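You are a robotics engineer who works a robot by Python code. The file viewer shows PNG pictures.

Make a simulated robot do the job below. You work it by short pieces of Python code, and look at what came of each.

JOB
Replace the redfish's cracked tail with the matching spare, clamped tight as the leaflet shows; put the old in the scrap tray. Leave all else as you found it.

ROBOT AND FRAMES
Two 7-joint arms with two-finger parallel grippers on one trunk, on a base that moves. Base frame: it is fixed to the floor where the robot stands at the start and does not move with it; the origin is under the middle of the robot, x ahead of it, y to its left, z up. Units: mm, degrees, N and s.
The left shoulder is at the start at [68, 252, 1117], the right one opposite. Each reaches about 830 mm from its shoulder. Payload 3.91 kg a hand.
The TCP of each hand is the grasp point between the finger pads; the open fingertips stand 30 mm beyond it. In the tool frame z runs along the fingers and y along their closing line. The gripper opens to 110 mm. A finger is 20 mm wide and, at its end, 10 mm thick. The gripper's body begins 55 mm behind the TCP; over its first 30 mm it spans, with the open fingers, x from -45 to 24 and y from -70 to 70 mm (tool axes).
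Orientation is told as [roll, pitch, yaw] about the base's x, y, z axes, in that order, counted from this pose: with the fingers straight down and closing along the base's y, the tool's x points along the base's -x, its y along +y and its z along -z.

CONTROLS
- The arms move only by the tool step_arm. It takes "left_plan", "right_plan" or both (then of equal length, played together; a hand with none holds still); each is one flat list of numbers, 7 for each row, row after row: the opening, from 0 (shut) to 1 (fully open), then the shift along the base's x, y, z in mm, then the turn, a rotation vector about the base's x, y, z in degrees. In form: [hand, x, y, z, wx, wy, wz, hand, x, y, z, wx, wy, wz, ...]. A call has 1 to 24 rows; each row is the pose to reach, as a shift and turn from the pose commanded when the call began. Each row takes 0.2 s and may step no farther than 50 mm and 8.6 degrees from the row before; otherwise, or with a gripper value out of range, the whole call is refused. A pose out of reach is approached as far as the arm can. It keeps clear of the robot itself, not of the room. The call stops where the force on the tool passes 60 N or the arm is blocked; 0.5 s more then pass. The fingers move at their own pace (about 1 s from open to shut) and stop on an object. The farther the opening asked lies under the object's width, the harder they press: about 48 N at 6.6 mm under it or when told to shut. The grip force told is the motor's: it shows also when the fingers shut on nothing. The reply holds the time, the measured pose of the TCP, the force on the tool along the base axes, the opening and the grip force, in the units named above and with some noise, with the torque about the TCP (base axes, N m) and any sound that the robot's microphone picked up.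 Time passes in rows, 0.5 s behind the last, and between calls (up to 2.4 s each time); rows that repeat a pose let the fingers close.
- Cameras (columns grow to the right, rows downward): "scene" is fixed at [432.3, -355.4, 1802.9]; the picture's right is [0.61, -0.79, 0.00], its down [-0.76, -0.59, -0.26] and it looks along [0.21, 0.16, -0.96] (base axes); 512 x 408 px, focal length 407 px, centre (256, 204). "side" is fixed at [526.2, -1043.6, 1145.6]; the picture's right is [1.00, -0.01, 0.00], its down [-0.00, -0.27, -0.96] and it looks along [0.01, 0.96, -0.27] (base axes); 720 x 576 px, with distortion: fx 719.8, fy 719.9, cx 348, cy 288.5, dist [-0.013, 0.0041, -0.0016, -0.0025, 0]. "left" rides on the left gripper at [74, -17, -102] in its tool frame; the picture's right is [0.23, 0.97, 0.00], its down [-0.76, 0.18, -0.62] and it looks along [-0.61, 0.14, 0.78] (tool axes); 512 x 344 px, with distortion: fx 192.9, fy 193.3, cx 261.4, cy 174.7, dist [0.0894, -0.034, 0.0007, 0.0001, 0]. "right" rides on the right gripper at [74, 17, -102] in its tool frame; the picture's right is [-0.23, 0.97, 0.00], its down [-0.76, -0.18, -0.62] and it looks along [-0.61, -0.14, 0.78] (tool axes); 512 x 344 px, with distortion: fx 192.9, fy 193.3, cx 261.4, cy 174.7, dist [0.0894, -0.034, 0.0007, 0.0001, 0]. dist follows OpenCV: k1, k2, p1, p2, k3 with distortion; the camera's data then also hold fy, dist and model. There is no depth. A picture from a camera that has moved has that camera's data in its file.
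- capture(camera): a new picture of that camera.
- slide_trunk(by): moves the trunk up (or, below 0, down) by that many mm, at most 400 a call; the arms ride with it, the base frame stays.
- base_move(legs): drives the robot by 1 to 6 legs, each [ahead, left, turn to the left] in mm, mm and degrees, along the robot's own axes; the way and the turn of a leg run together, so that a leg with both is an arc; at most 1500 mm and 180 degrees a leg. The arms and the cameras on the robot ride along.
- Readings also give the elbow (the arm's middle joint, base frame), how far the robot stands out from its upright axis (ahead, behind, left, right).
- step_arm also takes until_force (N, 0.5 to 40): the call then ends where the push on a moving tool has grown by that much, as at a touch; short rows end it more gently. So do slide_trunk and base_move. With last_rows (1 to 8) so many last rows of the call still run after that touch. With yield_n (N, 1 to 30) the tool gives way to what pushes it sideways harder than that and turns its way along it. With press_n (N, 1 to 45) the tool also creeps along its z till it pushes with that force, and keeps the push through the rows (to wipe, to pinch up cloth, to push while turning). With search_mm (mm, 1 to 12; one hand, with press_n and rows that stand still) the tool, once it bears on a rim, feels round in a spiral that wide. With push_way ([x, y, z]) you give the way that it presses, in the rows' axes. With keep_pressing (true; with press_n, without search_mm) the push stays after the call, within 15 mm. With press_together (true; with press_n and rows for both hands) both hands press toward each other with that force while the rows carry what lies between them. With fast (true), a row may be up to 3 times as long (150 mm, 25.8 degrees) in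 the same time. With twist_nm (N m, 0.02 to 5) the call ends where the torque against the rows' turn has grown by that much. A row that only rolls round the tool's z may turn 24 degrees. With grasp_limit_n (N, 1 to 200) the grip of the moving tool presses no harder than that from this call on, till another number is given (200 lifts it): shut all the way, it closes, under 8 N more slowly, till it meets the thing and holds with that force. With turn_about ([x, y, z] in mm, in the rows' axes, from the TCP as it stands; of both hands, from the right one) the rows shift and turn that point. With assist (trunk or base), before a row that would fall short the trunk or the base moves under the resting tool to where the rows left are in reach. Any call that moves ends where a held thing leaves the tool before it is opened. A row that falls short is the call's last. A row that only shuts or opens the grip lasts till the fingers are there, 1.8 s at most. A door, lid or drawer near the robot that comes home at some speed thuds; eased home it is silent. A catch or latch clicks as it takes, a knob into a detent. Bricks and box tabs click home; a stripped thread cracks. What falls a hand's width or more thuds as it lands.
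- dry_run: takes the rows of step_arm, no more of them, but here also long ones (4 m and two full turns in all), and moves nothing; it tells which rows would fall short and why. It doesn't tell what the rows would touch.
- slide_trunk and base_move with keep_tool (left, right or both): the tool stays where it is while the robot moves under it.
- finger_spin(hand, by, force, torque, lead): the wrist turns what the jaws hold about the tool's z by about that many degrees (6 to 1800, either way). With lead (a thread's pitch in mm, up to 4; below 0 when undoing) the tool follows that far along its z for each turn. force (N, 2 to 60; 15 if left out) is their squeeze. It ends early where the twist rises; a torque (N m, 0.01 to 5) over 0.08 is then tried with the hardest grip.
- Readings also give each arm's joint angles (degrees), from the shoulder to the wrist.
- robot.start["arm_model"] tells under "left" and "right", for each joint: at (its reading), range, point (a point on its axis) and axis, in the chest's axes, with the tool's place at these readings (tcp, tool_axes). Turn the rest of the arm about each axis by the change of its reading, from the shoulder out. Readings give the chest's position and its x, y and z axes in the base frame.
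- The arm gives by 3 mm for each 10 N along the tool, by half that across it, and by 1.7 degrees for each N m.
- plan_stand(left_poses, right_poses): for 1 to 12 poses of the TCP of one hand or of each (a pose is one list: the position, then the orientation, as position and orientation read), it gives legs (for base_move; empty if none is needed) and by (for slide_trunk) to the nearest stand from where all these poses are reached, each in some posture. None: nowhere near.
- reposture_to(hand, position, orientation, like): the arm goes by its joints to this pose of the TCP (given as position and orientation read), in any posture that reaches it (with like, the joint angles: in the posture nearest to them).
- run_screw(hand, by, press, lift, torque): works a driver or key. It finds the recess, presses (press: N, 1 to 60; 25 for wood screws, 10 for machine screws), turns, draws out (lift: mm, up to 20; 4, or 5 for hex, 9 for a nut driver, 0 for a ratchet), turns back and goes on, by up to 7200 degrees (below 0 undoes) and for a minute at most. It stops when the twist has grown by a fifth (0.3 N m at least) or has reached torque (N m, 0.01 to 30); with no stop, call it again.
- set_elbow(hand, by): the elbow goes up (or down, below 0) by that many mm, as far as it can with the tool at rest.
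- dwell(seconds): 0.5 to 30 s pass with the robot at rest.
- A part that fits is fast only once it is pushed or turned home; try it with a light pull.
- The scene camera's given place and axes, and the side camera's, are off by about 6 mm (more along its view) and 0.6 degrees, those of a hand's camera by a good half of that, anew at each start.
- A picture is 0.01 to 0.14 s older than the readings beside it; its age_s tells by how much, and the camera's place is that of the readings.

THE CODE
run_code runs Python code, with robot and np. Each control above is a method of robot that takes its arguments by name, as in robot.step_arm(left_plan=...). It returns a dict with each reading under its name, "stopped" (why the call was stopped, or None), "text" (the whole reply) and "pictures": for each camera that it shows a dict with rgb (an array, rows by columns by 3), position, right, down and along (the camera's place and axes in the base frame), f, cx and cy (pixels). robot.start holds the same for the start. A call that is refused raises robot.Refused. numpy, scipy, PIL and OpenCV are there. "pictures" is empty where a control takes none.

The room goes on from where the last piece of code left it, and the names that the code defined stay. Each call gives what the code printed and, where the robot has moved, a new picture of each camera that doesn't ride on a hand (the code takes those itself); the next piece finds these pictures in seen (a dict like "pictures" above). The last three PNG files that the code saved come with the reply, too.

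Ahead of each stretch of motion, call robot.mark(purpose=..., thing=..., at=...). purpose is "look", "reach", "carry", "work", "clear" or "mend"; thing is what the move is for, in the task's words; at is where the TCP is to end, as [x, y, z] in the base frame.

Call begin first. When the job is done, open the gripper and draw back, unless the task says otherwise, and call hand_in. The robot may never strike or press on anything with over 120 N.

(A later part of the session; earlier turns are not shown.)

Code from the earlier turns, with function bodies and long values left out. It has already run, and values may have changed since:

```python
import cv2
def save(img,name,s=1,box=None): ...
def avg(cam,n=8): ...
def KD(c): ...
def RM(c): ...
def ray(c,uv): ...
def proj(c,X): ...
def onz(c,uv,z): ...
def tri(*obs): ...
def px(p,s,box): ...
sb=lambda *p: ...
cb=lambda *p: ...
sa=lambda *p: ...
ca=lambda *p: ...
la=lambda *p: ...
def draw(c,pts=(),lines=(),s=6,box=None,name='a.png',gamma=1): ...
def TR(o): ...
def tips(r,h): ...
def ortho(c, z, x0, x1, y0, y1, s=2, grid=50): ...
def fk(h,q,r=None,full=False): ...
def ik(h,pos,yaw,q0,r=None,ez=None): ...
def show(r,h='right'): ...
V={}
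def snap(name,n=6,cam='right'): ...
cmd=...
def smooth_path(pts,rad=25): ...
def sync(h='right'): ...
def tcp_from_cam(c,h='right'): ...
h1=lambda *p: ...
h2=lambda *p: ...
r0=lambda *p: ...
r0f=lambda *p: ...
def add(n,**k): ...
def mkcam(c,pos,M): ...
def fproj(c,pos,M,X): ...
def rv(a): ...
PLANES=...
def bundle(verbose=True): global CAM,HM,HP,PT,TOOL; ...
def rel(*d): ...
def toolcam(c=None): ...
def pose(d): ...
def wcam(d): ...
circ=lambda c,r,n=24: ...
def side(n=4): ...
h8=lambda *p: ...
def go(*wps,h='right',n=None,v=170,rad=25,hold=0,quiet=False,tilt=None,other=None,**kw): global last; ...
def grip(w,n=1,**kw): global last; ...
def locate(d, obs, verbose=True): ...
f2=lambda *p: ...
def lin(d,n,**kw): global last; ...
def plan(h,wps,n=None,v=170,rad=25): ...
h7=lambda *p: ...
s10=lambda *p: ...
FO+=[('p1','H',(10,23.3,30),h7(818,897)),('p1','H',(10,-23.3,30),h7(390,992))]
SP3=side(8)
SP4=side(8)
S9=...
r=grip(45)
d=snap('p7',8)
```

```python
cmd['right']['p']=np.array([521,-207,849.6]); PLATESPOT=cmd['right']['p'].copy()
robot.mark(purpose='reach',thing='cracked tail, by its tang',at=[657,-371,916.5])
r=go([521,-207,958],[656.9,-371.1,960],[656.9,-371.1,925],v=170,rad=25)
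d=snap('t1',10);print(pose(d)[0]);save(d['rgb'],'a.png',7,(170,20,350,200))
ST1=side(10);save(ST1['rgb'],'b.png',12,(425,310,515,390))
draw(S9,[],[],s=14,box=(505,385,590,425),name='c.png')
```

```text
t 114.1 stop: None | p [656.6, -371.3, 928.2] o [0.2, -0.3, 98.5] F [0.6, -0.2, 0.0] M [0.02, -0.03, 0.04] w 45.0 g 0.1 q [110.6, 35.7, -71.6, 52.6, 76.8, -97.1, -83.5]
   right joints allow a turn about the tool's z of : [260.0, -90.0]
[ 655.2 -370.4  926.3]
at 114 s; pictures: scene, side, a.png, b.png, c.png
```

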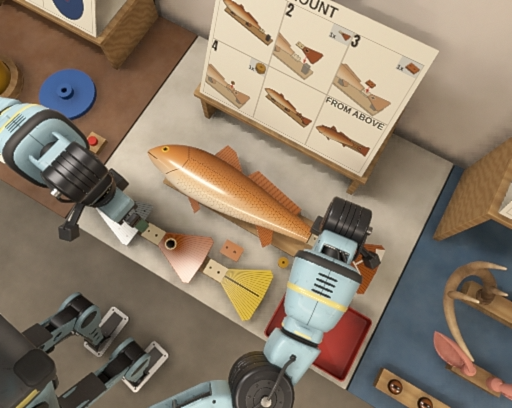

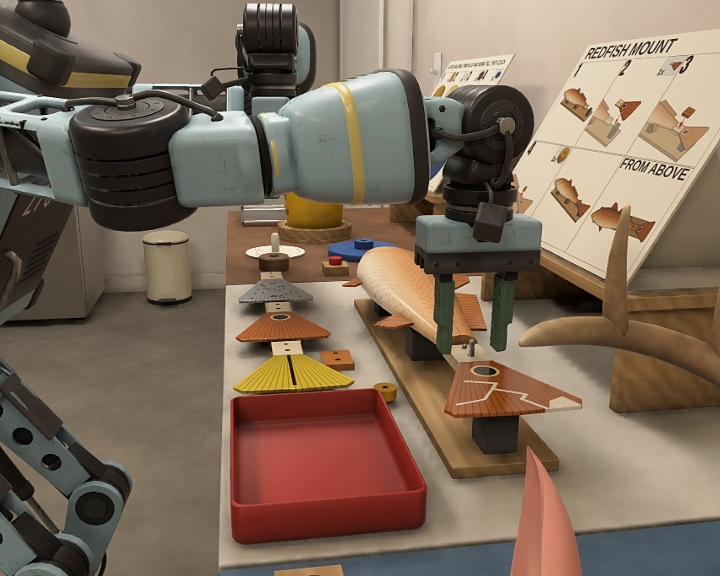

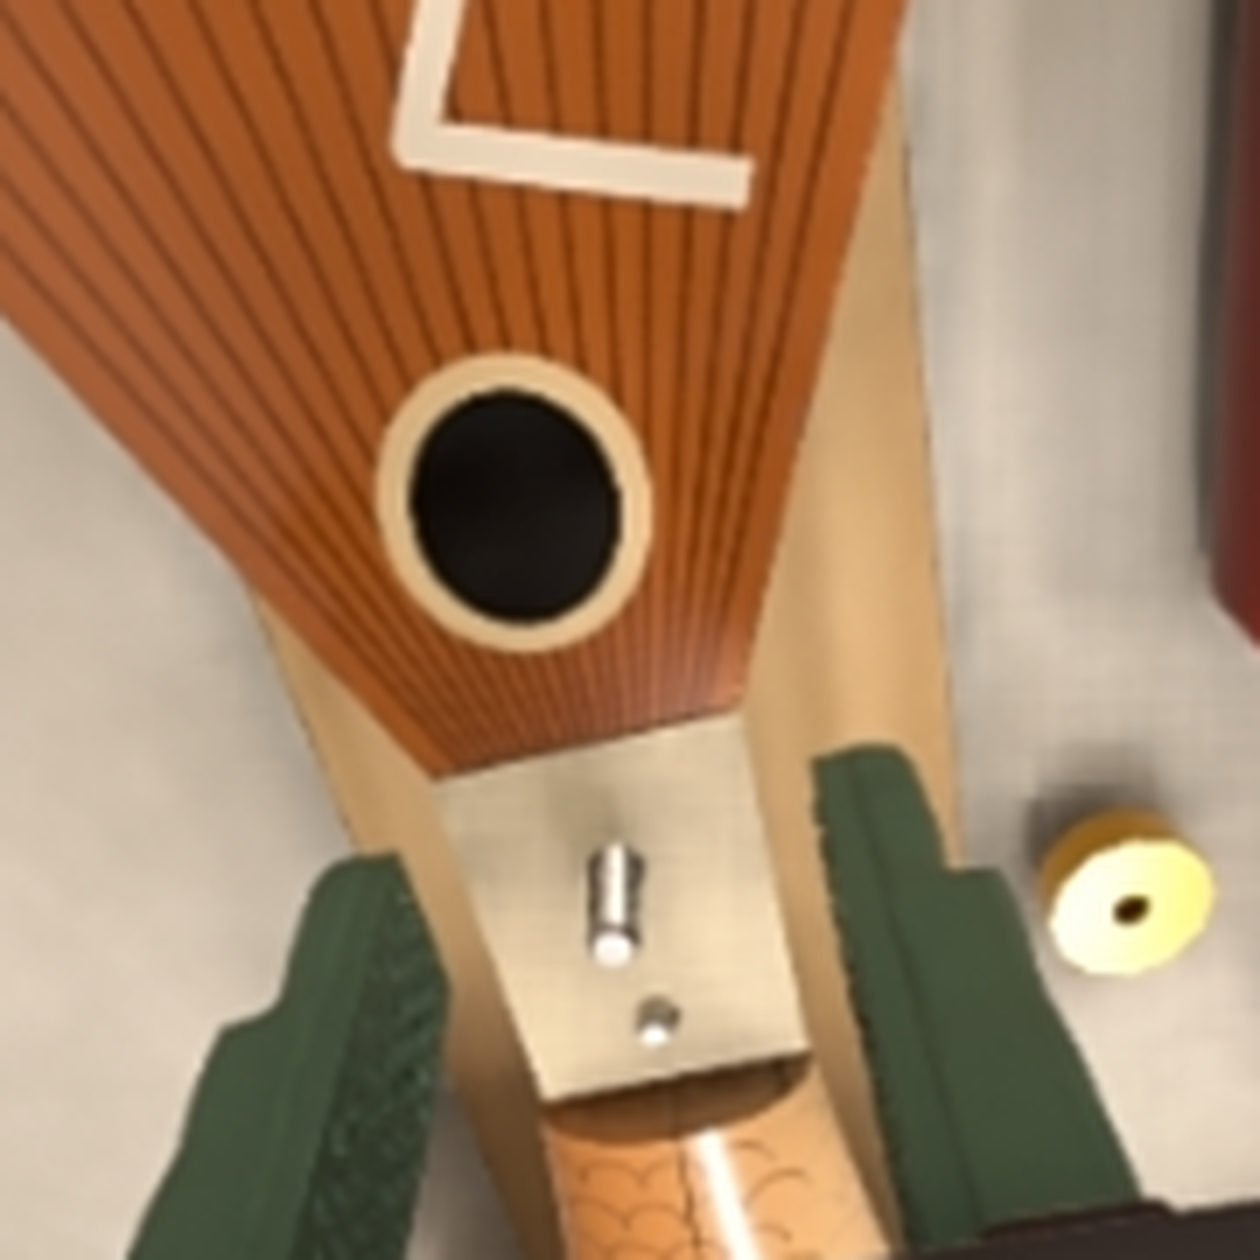

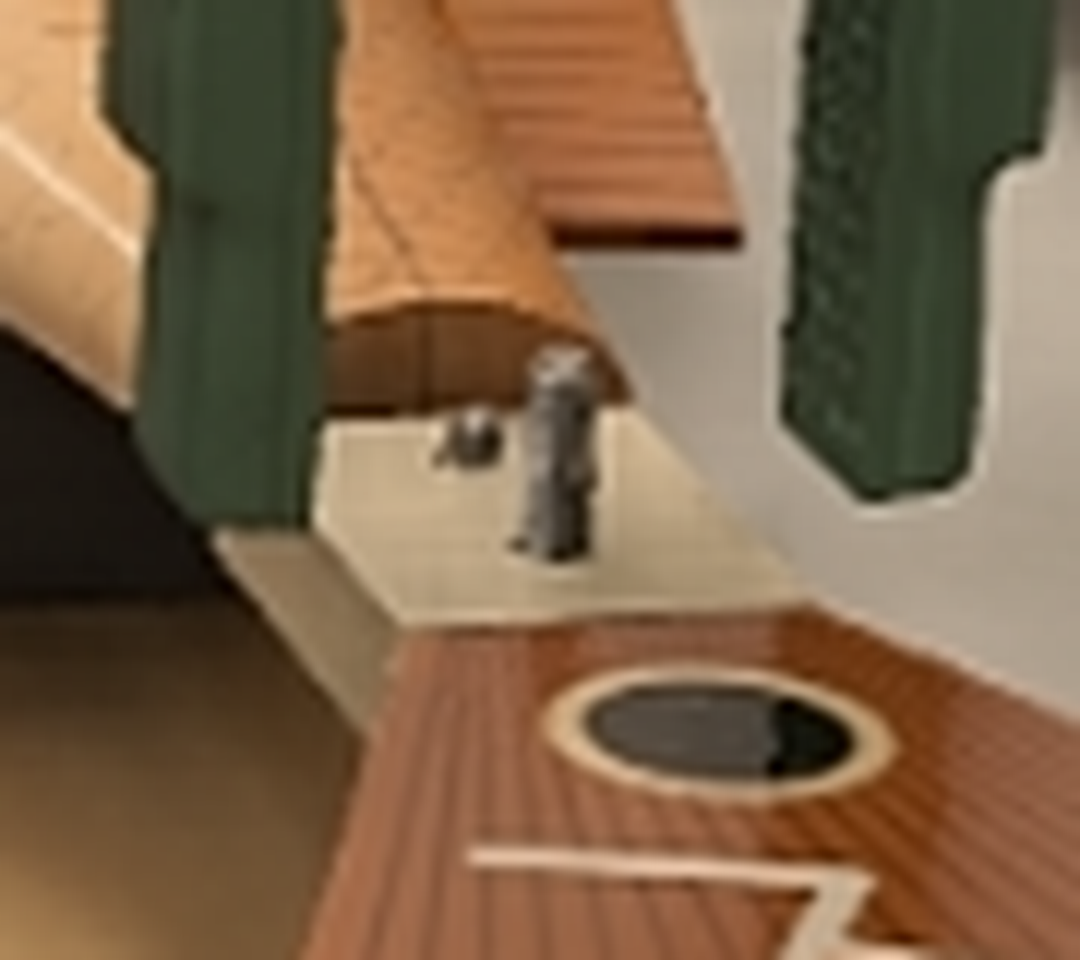

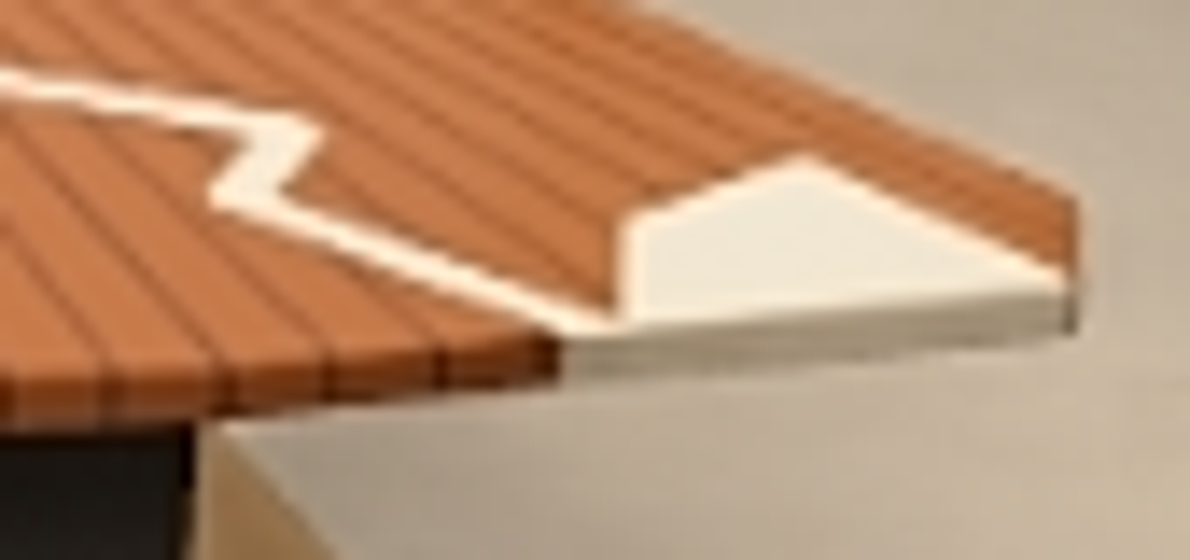

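```python
g7=lambda *p:px(p,7,(170,20)); s12=lambda *p:px(p,12,(425,310))
add('eye',t1=g7(516,511),p3=g7(493,401));add('cA',t1=g7(750,185));add('cB',t1=g7(418,143));add('stud',t1=g7(612,948),p3=g7(601,892))
add('tNR',t1=g7(435,781),S=s12(820,601));add('tNL',t1=g7(742,708),S=s12(398,630));add('tFL',t1=g7(810,1050),S=s12(233,430));add('tFR',t1=g7(545,1102),S=s12(634,405))
add('pintop',t1=g7(653,1032),S=s12(475,415))
add('nutT',t1=g7(1131,909),p3=g7(1158,875),p1=h7(1125,956))
FO+=[('t1','H',(10,22.5,30),g7(810,758)),('t1','H',(10,-22.5,30),g7(398,851)),('t1','H',(-10,-22.5,30),g7(452,990)),
('t1','S',(10,22.5,30),s12(312,530)),('t1','S',(10,-22.5,30),s12(864,503)),('t1','S',(-10,-22.5,30),s12(779,420)),
('p1','S',(10,23.3,30),s12(305,333)),('p1','S',(10,-23.3,30),s12(864,303)),('p1','S',(-10,-23.3,30),s12(785,236)),
('p3','S',(10,17.65,30),s12(353,560))]
FO=[o for o in FO if o[:3]!=('h2','H',(-10,-24.1,30))]
PLANES[0]+=['tNR','tNL','tFL','tFR']
bundle()
pt,Mt=TOOL['t1'];ST1.update({k:CAM['S'][k] for k in('position','right','down','along')})
draw(ST1,[pt+Mt@np.array([x,y,30]) for x in(-10,10) for y in(-32.5,-22.5,22.5,32.5)]+[PT[k] for k in ('tNR','tNL','tFL','tFR')],s=12,box=(425,310,515,390),name='a.png')
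```

```text
hand cam [ 1.16  1.85 -1.53 -0.07  0.33  0.34] rms 0.6621991352030573
S [1.51 1.27 0.98 0.04 0.01 0.31] 
C [ 4.89 -0.87 -5.35  0.49 -0.07  0.77] 
L [-1.74  0.65 -3.76  0.03  0.23 -0.01] 
h0 [ 0.56  0.03 -0.42 -0.01 -0.01 -0.03] [ 306.39 -419.54 1111.18]
h1 [-0.06  0.81 -0.53  0.05  0.03 -0.04] [ 639.86 -377.57 1028.75]
h2 [ 0.09  0.47  0.39 -0.   -0.02 -0.  ] [ 654.28 -376.14  962.08]
h3 [-0.82 -1.24 -0.63 -0.01  0.    0.  ] [ 657.3  -368.64  931.54]
h4 [-0.23 -0.37  0.19 -0.01 -0.    0.02] [ 656.63 -368.09  934.88]
h5 [-0.16  1.06  0.2   0.    0.   -0.02] [ 655.69 -368.42  940.58]
p1 [ 0.31  0.18  0.59 -0.01 -0.    0.01] [ 655.87 -360.13  940.51]
p3 [ 0.15 -0.47 -0.27 -0.   -0.   -0.  ] [ 654.98 -359.63  920.07]
t1 [ 0.02 -0.53  0.66 -0.    0.    0.04] [ 655.2  -370.97  926.99]
bF [545.87  38.8  828.39]
bN [ 623.54 -482.55  828.39]
cA [ 638.41 -432.9   889.21]
cB [ 666.2  -437.96  889.18]
cE [ 623.31 -484.27  889.21]
cJ [ 661.56 -450.82  889.11]
cL [ 649.86 -473.03  889.2 ]
chip [ 718.7  -468.    889.18]
eye [ 662.11 -408.79  889.14]
nut [ 656.26 -368.08  916.37]
nutT [ 575.23 -323.93  838.33]
pFL [ 633.6  -339.35  897.92]
pFR [ 668.65 -333.83  898.01]
pNL [ 641.26 -386.3   897.99]
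pNR [ 675.94 -381.36  897.98]
pin [ 653.1  -346.51  898.07]
pintop [ 653.07 -346.91  893.34]
s1 [431.26 -22.9  839.81]
s2 [434.34 -44.47 839.81]
seL [411.83 -15.28 839.83]
seR [447.96  -9.63 839.8 ]
seye [440.17 -85.12 839.81]
snL [418.66 -63.5  839.85]
snR [454.45 -58.26 839.81]
stud [ 656.36 -367.81  905.58]
tFL [ 633.14 -339.05  889.19]
tFR [ 668.97 -333.45  889.2 ]
tNL [ 640.33 -386.66  889.19]
tNR [ 675.43 -381.1   889.22]
y1 [ 456.54 -195.34  839.81]
y2 [ 460.04 -217.08  839.82]
z1 [ 688.09 -463.27  889.11]
z2 [ 682.12 -473.09  889.22]
res ('cJ', 'C', array([355.19, 264.81])) [-1.23 -1.88]
res ('h2', 'S', (10, 24.1, 30)) [ 2.25 -0.5 ]
res ('h3', 'H', (10, -17.5, 30)) [ 1.97 -1.01]
at 114 s; pictures: a.png
```

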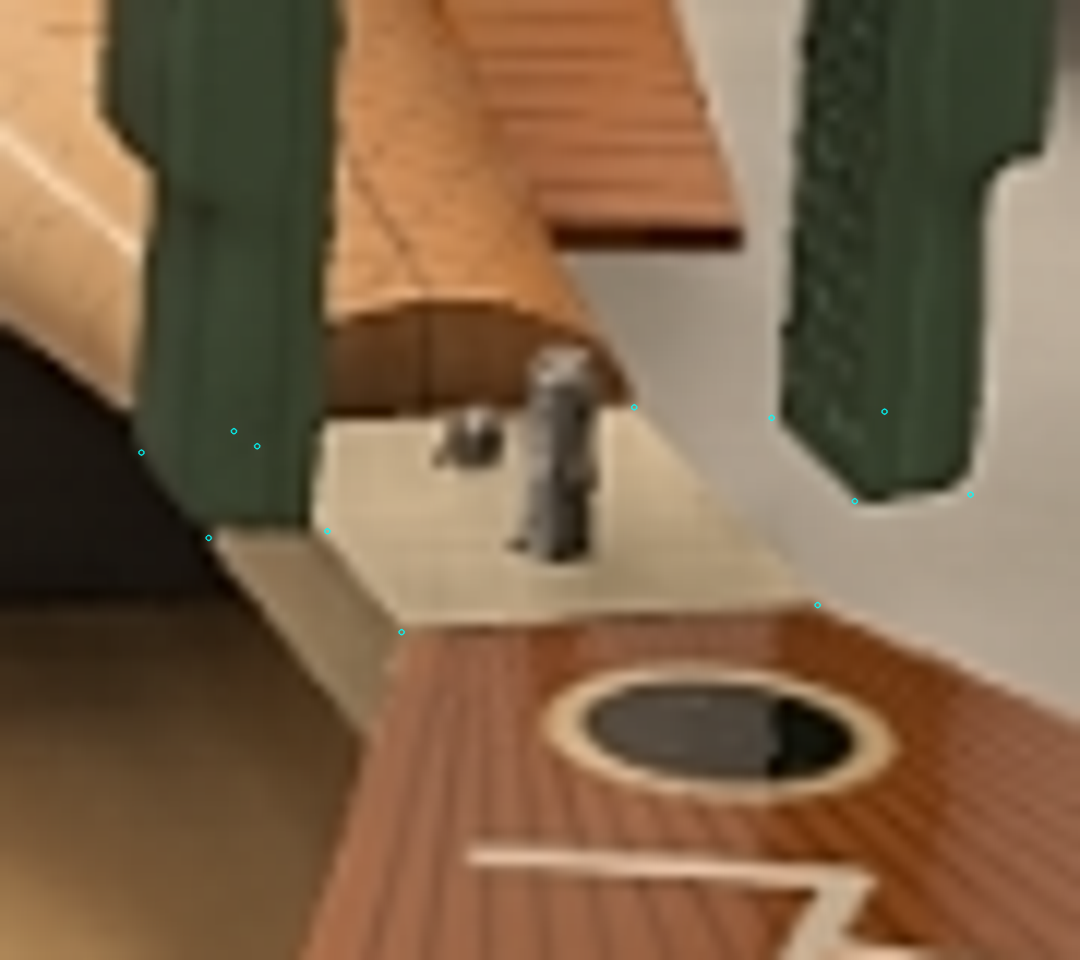

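```python
cmd['right']['p']=TOOL['t1'][0].copy()
r=go([656.4,-371.0,916.1],n=3)
d=snap('t2',8)
def blob(d,uv,r=14,dark=True,thr=None):
    g=d['rgb'].mean(2);x,y=int(round(uv[0])),int(round(uv[1]));w=g[y-r:y+r+1,x-r:x+r+1]
    w=cv2.resize(w,None,fx=8,fy=8,interpolation=cv2.INTER_CUBIC)
    c=w[8*r+4,8*r+4]
    if thr is None: thr=(w[8*r-8:8*r+16,8*r-8:8*r+16].min()+np.percentile(w,85))/2
    m=(w<thr).astype(np.uint8);n,lab=cv2.connectedComponents(m);l=lab[8*r+4,8*r+4]
    assert l>0
    ys,xs=np.nonzero(lab==l);return np.array([(xs.mean()+.5)/8-.5+x-r,(ys.mean()+.5)/8-.5+y-r])
r=grip(0)
d=snap('t3',10);print(pose(d)[0]);ST3=side(8)
save(d['rgb'],'a.png',7,(170,20,350,200));save(ST3['rgb'],'b.png',12,(425,310,515,390))
```

```text
t 115.2 stop: None | p [656.8, -370.9, 916.0] o [0.1, -0.2, 98.5] F [-0.3, 0.2, 0.2] M [-0.03, 0.0, 0.02] w 45.0 g 0.1 q [109.6, 35.3, -71.6, 51.9, 76.3, -95.9, -83.9]
   right joints allow a turn about the tool's z of : [260.0, -80.0]
t 115.7 stop: None | p [656.4, -370.9, 915.9] o [0.2, -0.2, 98.3] F [-1.2, -0.7, -0.6] M [-0.01, 0.04, -0.12] w 36.0 g 47.7 q [109.6, 35.3, -71.6, 51.9, 76.3, -95.9, -83.7]
   left_mean force : [0.04, -0.25, 0.33]
   right_mean force : [-0.96, -0.4, 0.09]
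   right joints allow a turn about the tool's z of : [260.0, -80.0]
[ 657.  -369.9  914.2]
at 116 s; pictures: scene, side, a.png, b.png
```

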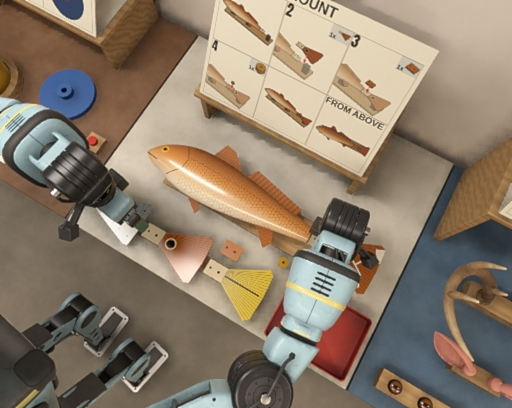

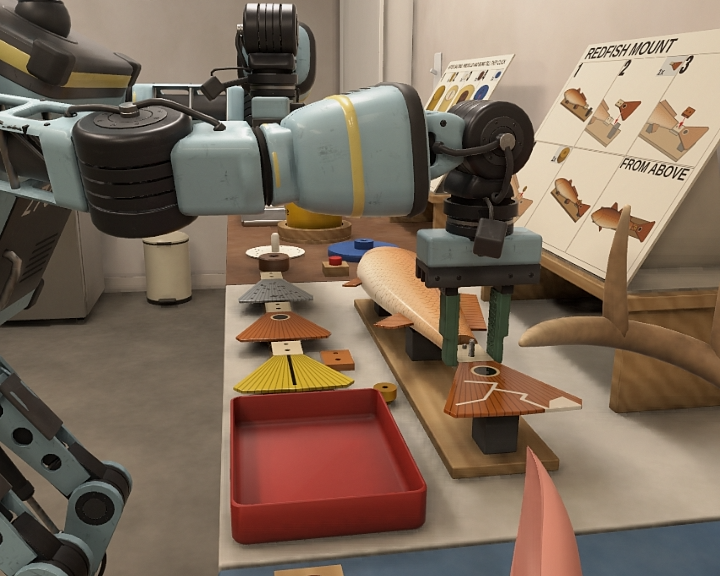

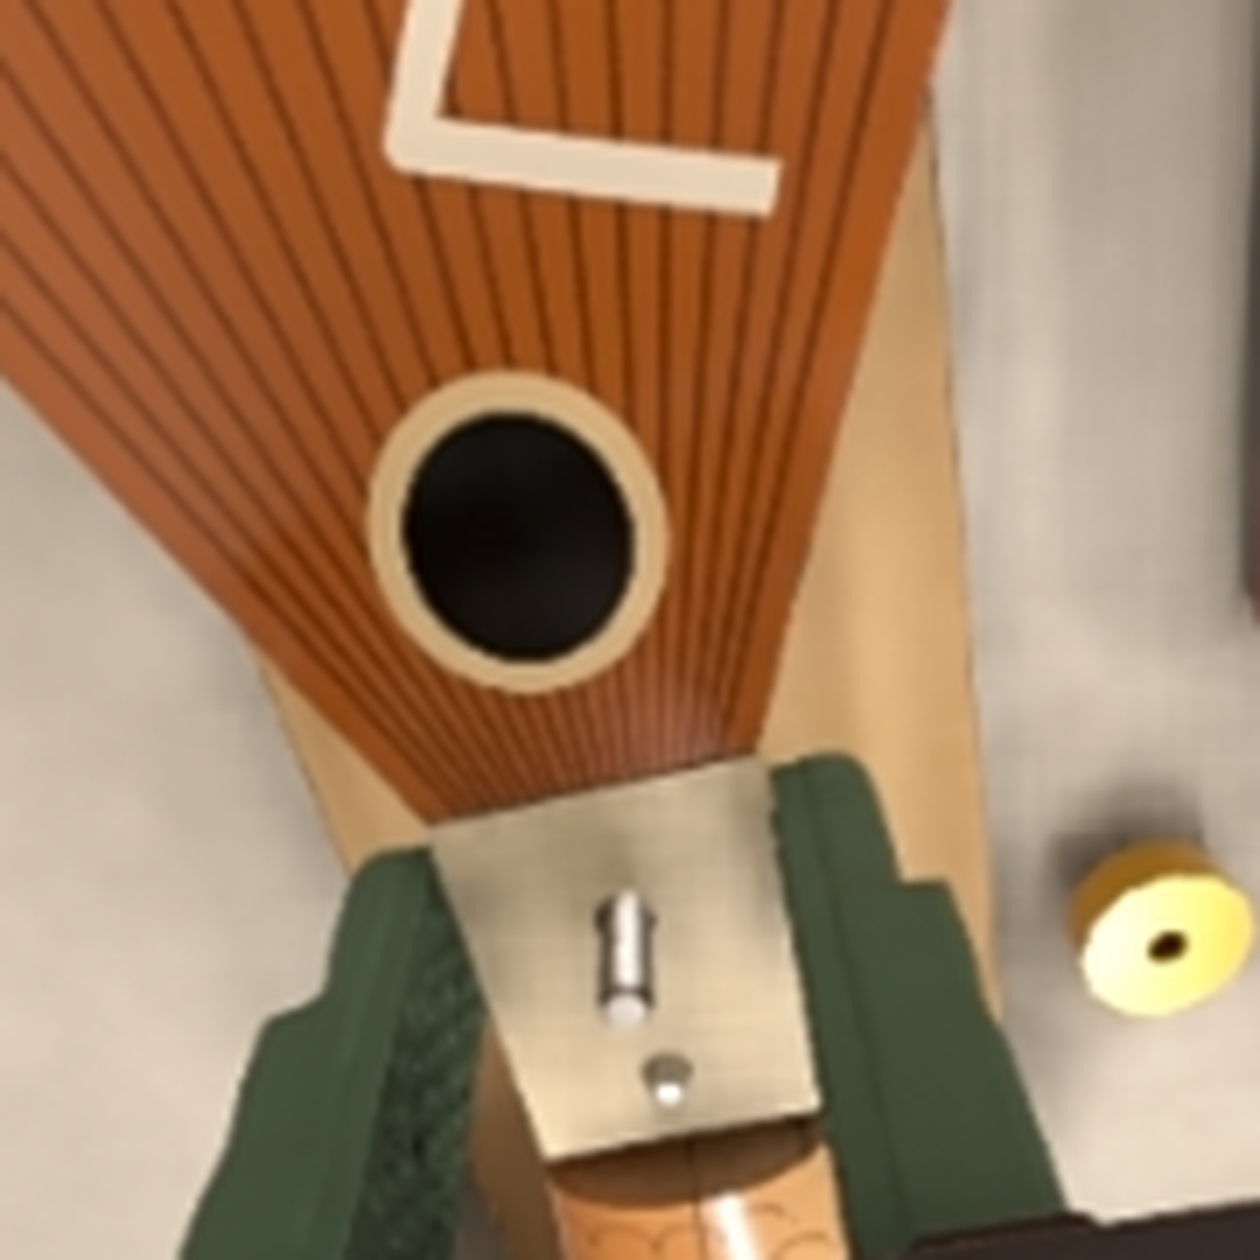

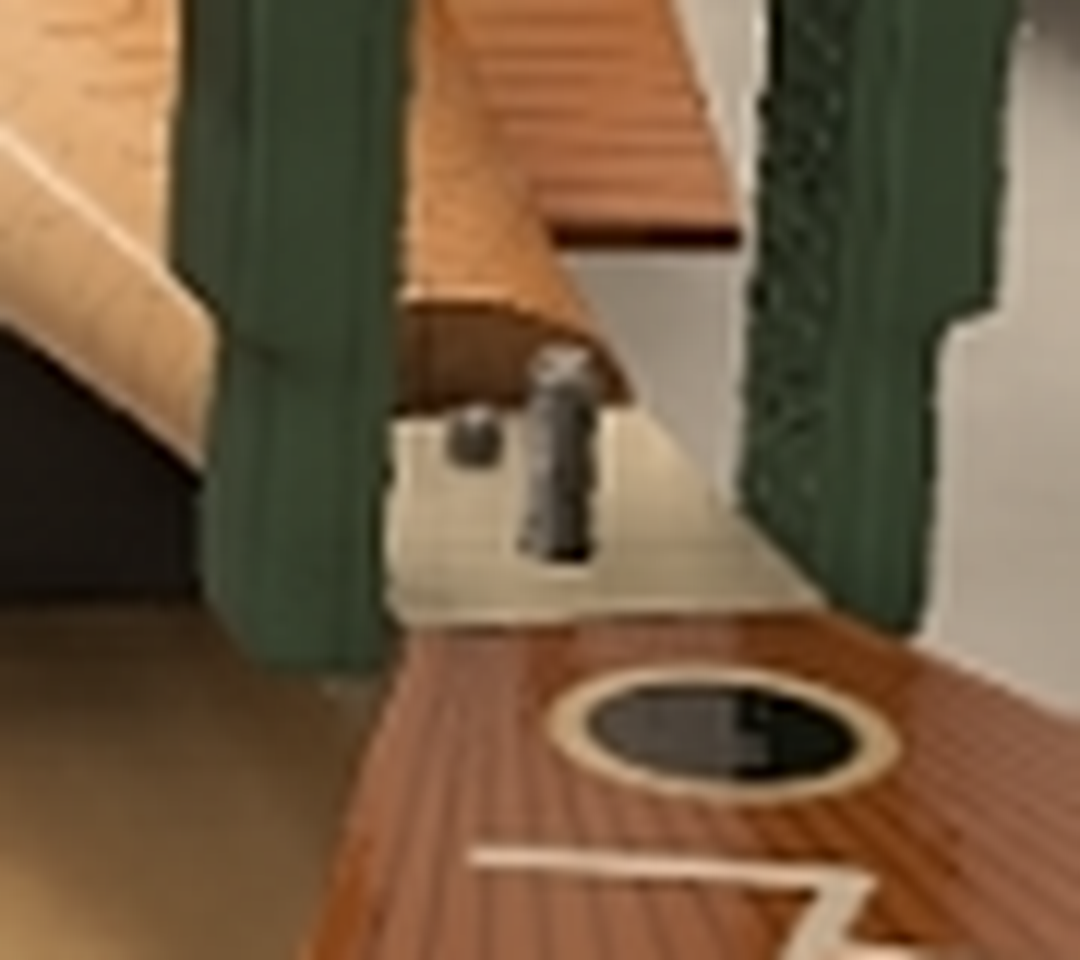

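```python
p,M,c=locate(V['t3'],[('stud',g7(626,1011)),('nutT',g7(1167,946)),('pintop',g7(668,1093)),('eye',g7(520,541)),('cA',g7(776,188)),('cB',g7(412,143)),('tNR',g7(426,829)),('tNL',g7(757,750)),('tFR',g7(548,1162)),('tFL',g7(826,1108))])
for z in (30,):
    print((proj(CAM['S'],p+M@np.array([10,18,z]))-(425,310)+.5)*12)
```

```text
tool at [ 656.3  -369.91  913.96] shift [-0.72 -0.02 -0.28  0.    0.01  0.05] res [-0.51 -0.2  -0.24  0.24 -0.23 -0.28 -0.28  0.11 -0.17  0.04 -0.42  0.    0.52 -0.05  0.86  0.21  0.05 -0.06  0.74 -0.04]
[385.9 672.8]
at 116 s; pictures: none, as the robot has not moved
```

```python
cmd['right']['p']=np.array([656.5,-370.1,914.1])
robot.mark(purpose='mend',thing='cracked tail: grip the tang 2 mm higher',at=[656.5,-370,916.1])
r=robot.step_arm(right_plan=[40/110,0,0,0,0,0,0, 40/110,0,0,1,0,0,0, 40/110,0,0,2,0,0,0]);last=r;show(r)
cmd['right']['p'][2]+=2;cmd['right']['w']=40
d=snap('t4',8);print(pose(d)[0]);ST4=side(8)
def track(d0,d1,uv,r=6,guess=(0,0),sr=6):
    k=8;g0=d0['rgb'].astype(np.float32);g1=d1['rgb'].astype(np.float32)
    def patch(g,c,rr):
        xs=c[0]+np.arange(-rr*k,rr*k+1)/k;ys=c[1]+np.arange(-rr*k,rr*k+1)/k;X,Y=np.meshgrid(xs,ys)
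        return cv2.remap(g,X.astype(np.float32),Y.astype(np.float32),cv2.INTER_CUBIC)
    c1=np.array(uv)+guess
    res=cv2.matchTemplate(patch(g1,c1,r+sr),patch(g0,uv,r),cv2.TM_CCOEFF_NORMED);_,mx,_,loc=cv2.minMaxLoc(res)
    if mx<.85: print('weak match',uv,mx)
    return c1+(np.array(loc)/k-sr)
T3=[('stud',g7(626,1011)),('nutT',g7(1167,946)),('pintop',g7(668,1093)),('cA',g7(776,188)),('cB',g7(412,143)),('tNR',g7(426,829)),('tNL',g7(757,750)),('tFR',g7(548,1162))]
p,M,c=locate(d,[(n,track(V['t3'],d,u,r=4)) for n,u in T3])
save(ST4['rgb'],'b.png',12,(425,310,515,390))
```

```text
t 116.8 stop: None | p [657.2, -372.5, 917.1] o [0.2, -0.2, 98.3] F [0.3, 0.0, -0.6] M [-0.02, -0.01, 0.03] w 39.7 g 0.0 q [109.7, 35.2, -71.6, 51.6, 76.3, -96.0, -83.9]
   right joints allow a turn about the tool's z of : [260.0, -80.0]
[ 657.4 -371.1  916.1]
tool at [ 656.77 -370.4   914.91] shift [-0.6   0.67 -1.15  0.01  0.02  0.05] res [-0.43 -0.23 -0.01  0.2  -0.02 -0.37 -0.27  0.01 -0.5  -0.1   1.24  0.03  0.24  0.42  0.1   0.08]
at 117 s; pictures: scene, side, b.png
```

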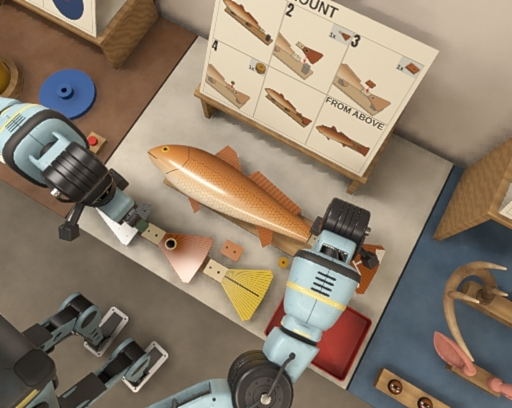

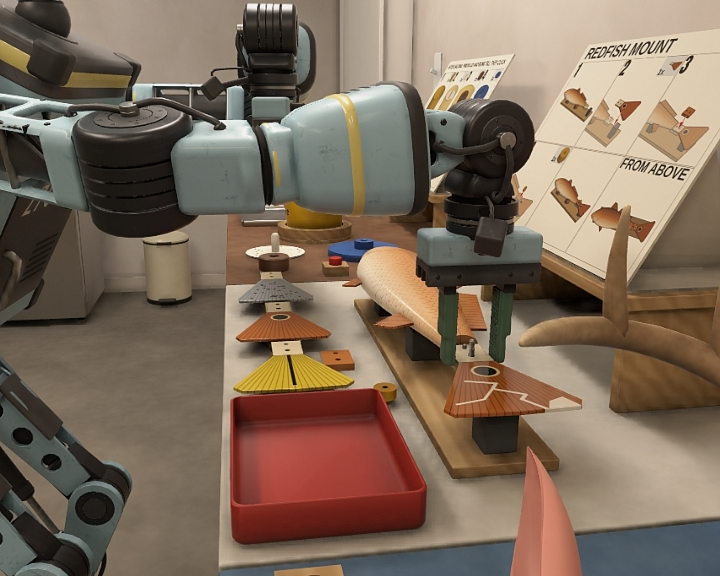

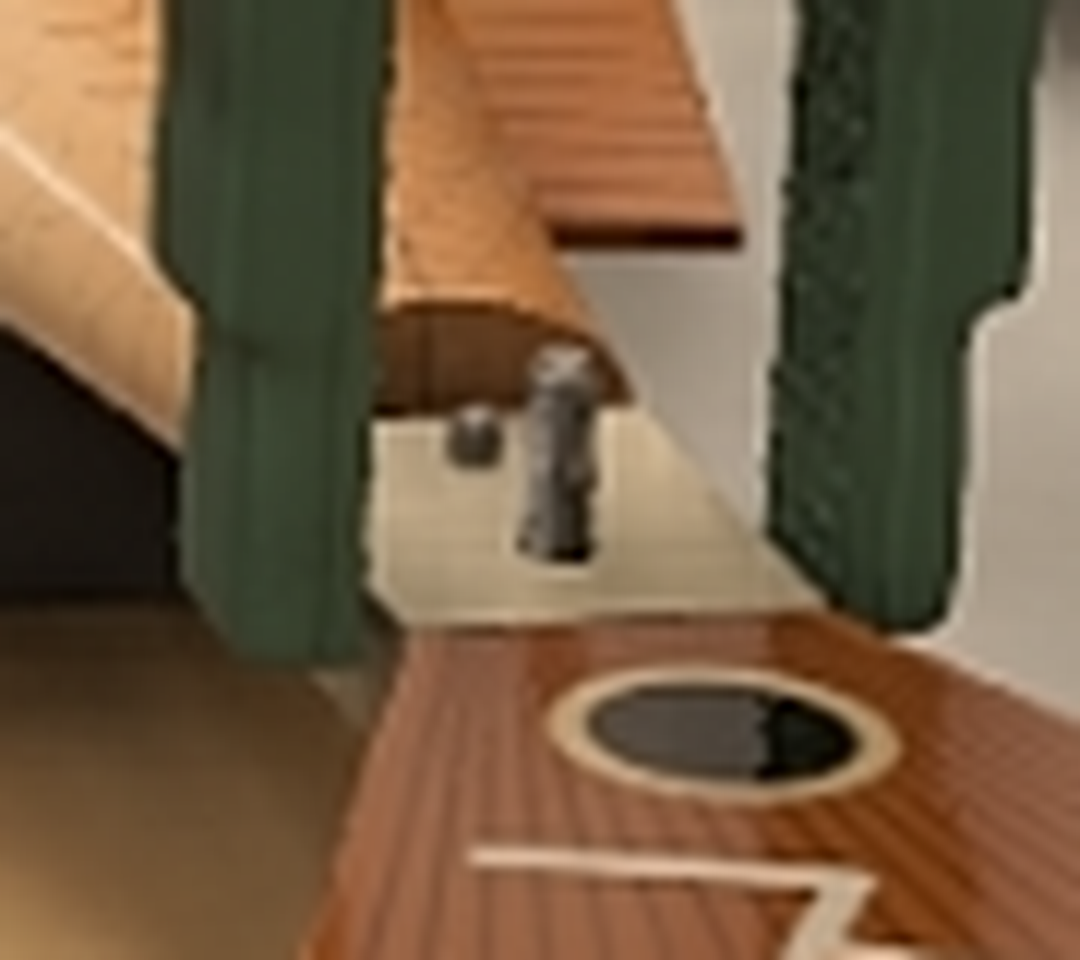

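```python
r=robot.step_arm(right_plan=[40/110,0,0,1.2,0,0,0]*2+[0,0,0,1.2,0,0,0]);last=r;show(r)
cmd['right']['w']=0
d=snap('t5',8);ST5=side(8)
p,M,c=locate(d,[(n,track(V['t3'],d,u,r=4)) for n,u in T3])
cmd['right']['p']=p.copy();cmd['right']['yaw']=98.4
save(ST5['rgb'],'c.png',12,(425,310,515,390))
robot.mark(purpose='carry',thing='cracked tail, to the scrap tray',at=[498,-424,848])
r=lin((0,0,27),7,until_force=7)
d=snap('t6',8);ST6=side(8)
save(d['rgb'],'a.png',7,(170,20,350,200));save(ST6['rgb'],'b.png',6,(410,280,600,440))
```

```text
t 117.8 stop: None | p [657.2, -370.9, 919.0] o [0.3, -0.2, 98.4] F [-1.8, -0.6, 0.6] M [-0.03, 0.08, 0.03] w 35.5 g 48.2 q [110.0, 35.0, -71.6, 51.2, 76.3, -96.3, -84.0]
   left_mean force : [0.24, 0.45, -0.13]
   right_mean force : [-1.49, -0.35, 0.3]
   right joints allow a turn about the tool's z of : [260.0, -80.0]
weak match (277.7142857142857, 126.71428571428571) 0.8490192890167236
tool at [ 656.36 -370.59  917.12] shift [-1.13  0.87 -1.35  0.01  0.02 -0.32] res [-1.59  0.51 -0.65  0.12 -0.91 -0.08  0.94  0.46  0.78 -0.3   0.09 -0.71  0.89 -0.11 -0.37  0.07]
t 119.7 stop: None | p [657.9, -372.0, 946.0] o [0.2, -0.3, 98.4] F [-0.1, -0.4, -0.6] M [0.02, 0.04, 0.04] w 35.5 g 48.5 q [112.2, 35.0, -70.7, 51.4, 76.4, -99.0, -84.0]
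   right joints allow a turn about the tool's z of : [260.0, -80.0]
at 120 s; pictures: scene, side, c.png, a.png, b.png
```

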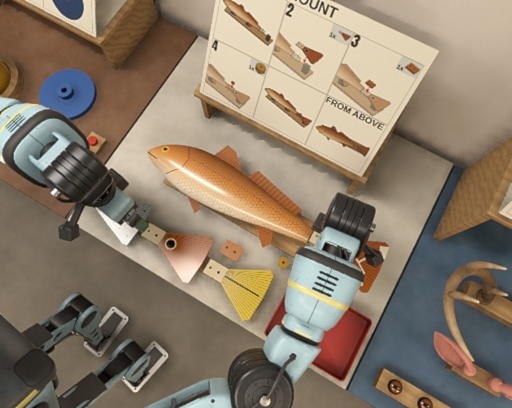

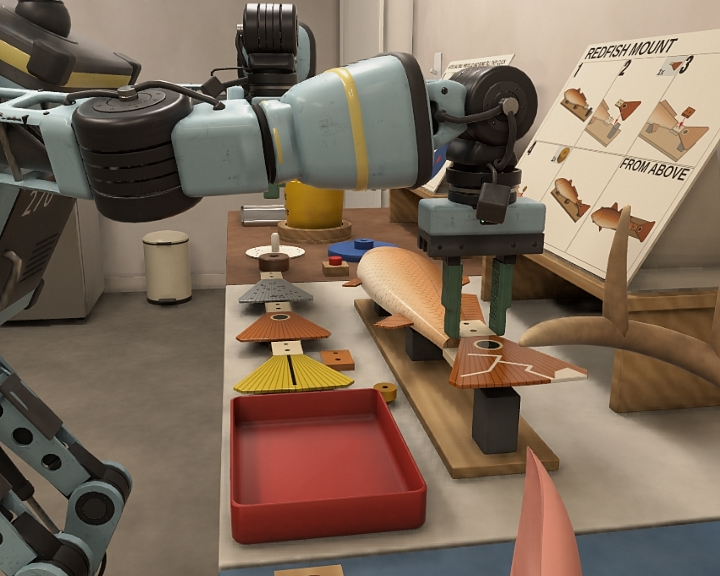

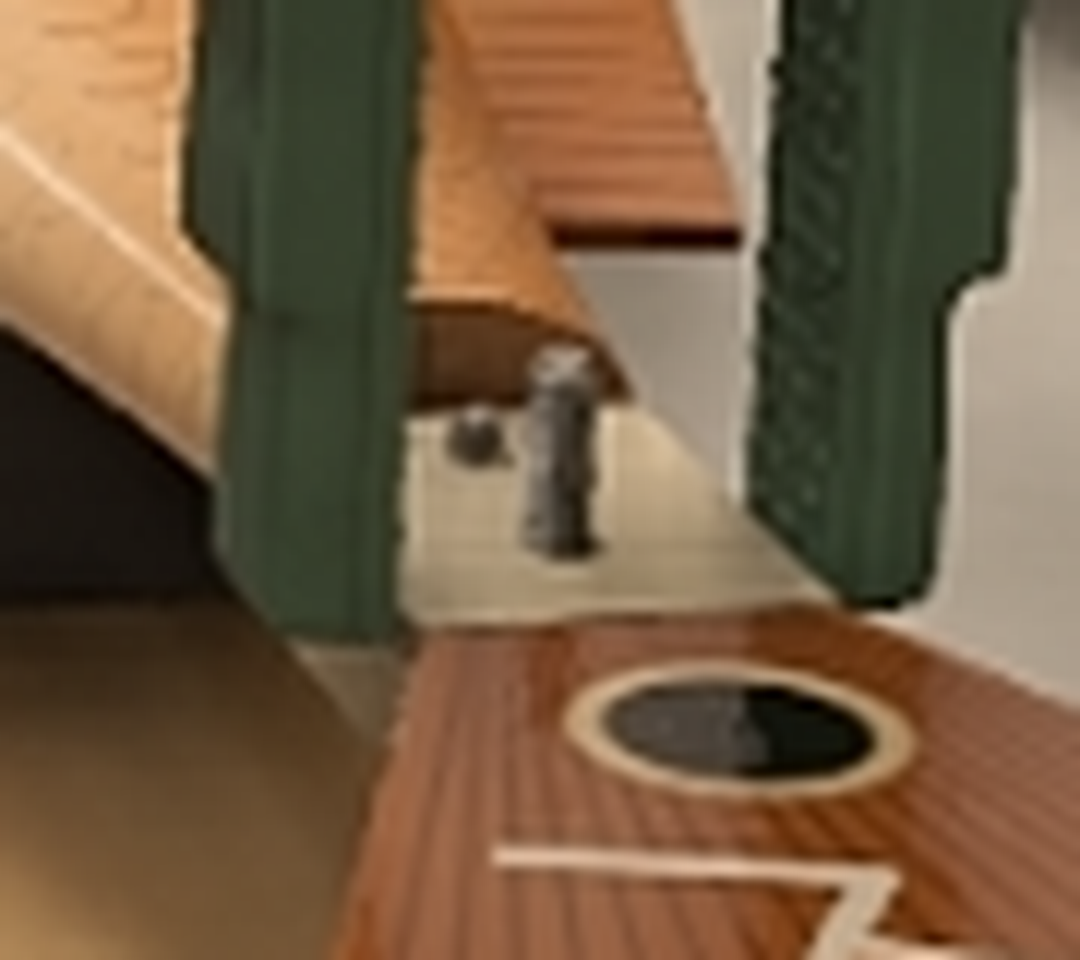

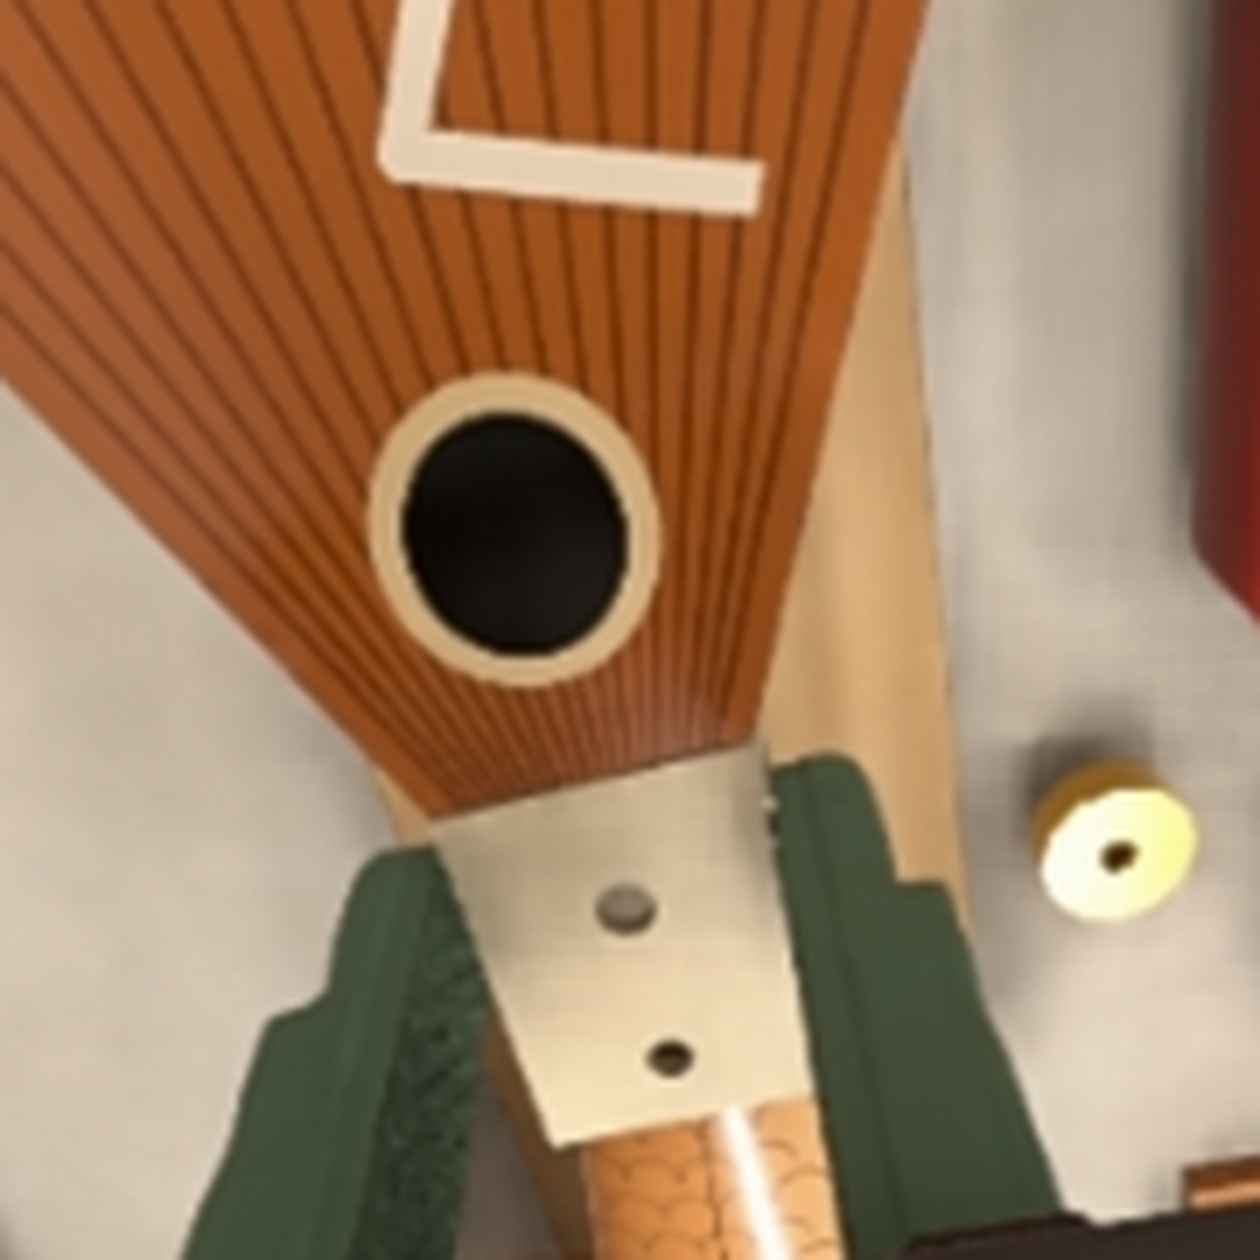

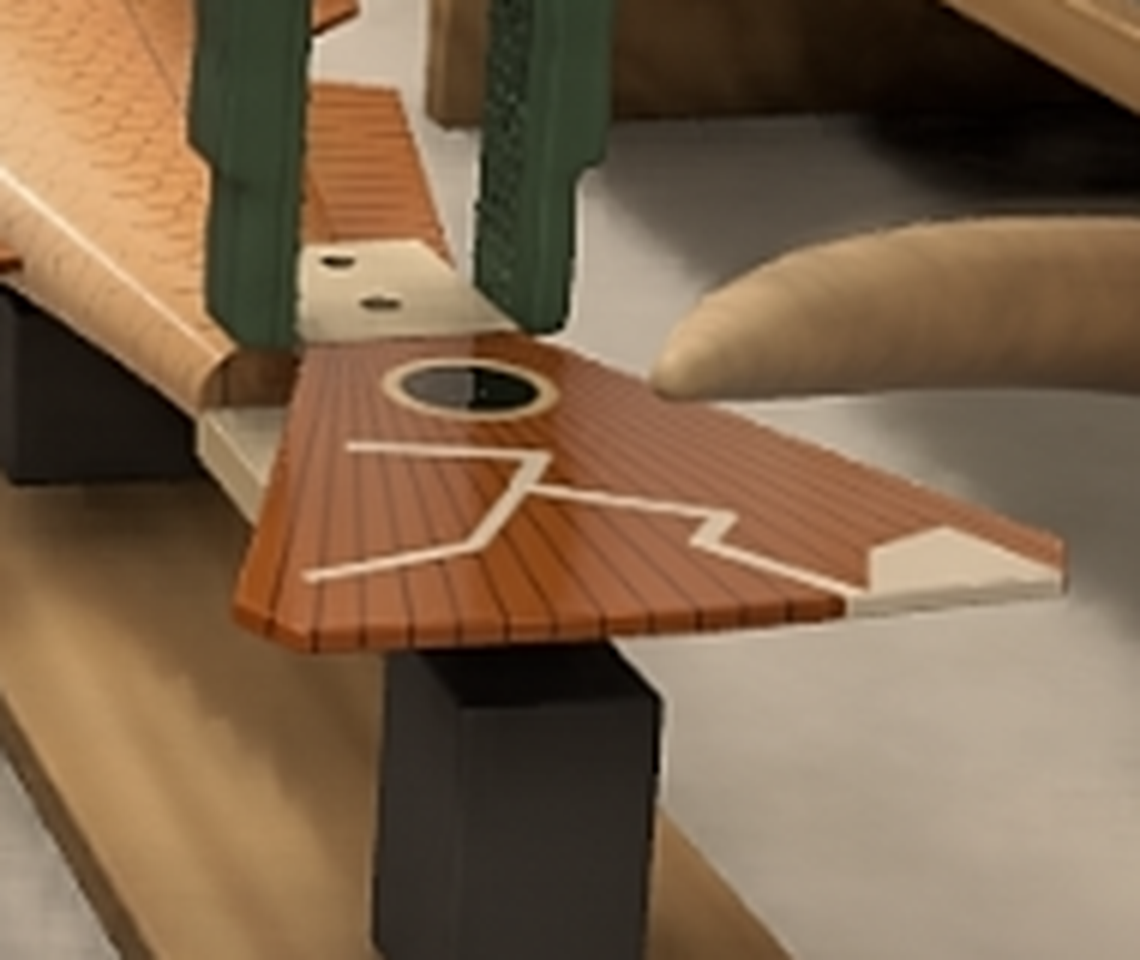

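```python
tc=toolcam()
hs=[onz(tc,blob(V['t6'],g7(626,909),r=7),27.9),onz(tc,blob(V['t6'],g7(670,1057),r=6),27.9),onz(tc,blob(V['t6'],g7(516,536),r=24),27.9)]
with np.printoptions(precision=2): print(hs)
r=go([656.4,-370.6,954],[497.5,-425,945,97.8],[497.5,-425,860],v=130,rad=30,other=[[400,250,1070]])
print(last['left_position'])
d=snap('t7');print(pose(d)[0]);save(d['rgb'],'a.png',2)
SE=side(12);save(SE['rgb'],'b.png',12,(425,310,525,410)); CE=avg('scene',8)
```

```text
[array([-2.25, -0.2 , 27.9 ]), array([-23.95,   0.25,  27.9 ]), array([39.18, -0.66, 27.9 ])]
t 122.6 stop: None | p [498.2, -426.3, 860.8] o [0.0, -0.1, 98.0] F [0.2, 0.0, -0.4] M [0.07, -0.01, -0.03] w 35.5 g 48.1 q [94.9, 67.1, -71.0, 97.0, 80.9, -88.3, -69.4]
   left joints allow a turn about the tool's z of : [60.0, -290.0]
   right joints allow a turn about the tool's z of : [240.0, -100.0]
[400.1, 250.9, 1068.3]
[ 499.2 -425.9  859.9]
at 123 s; pictures: scene, side, a.png, b.png
```

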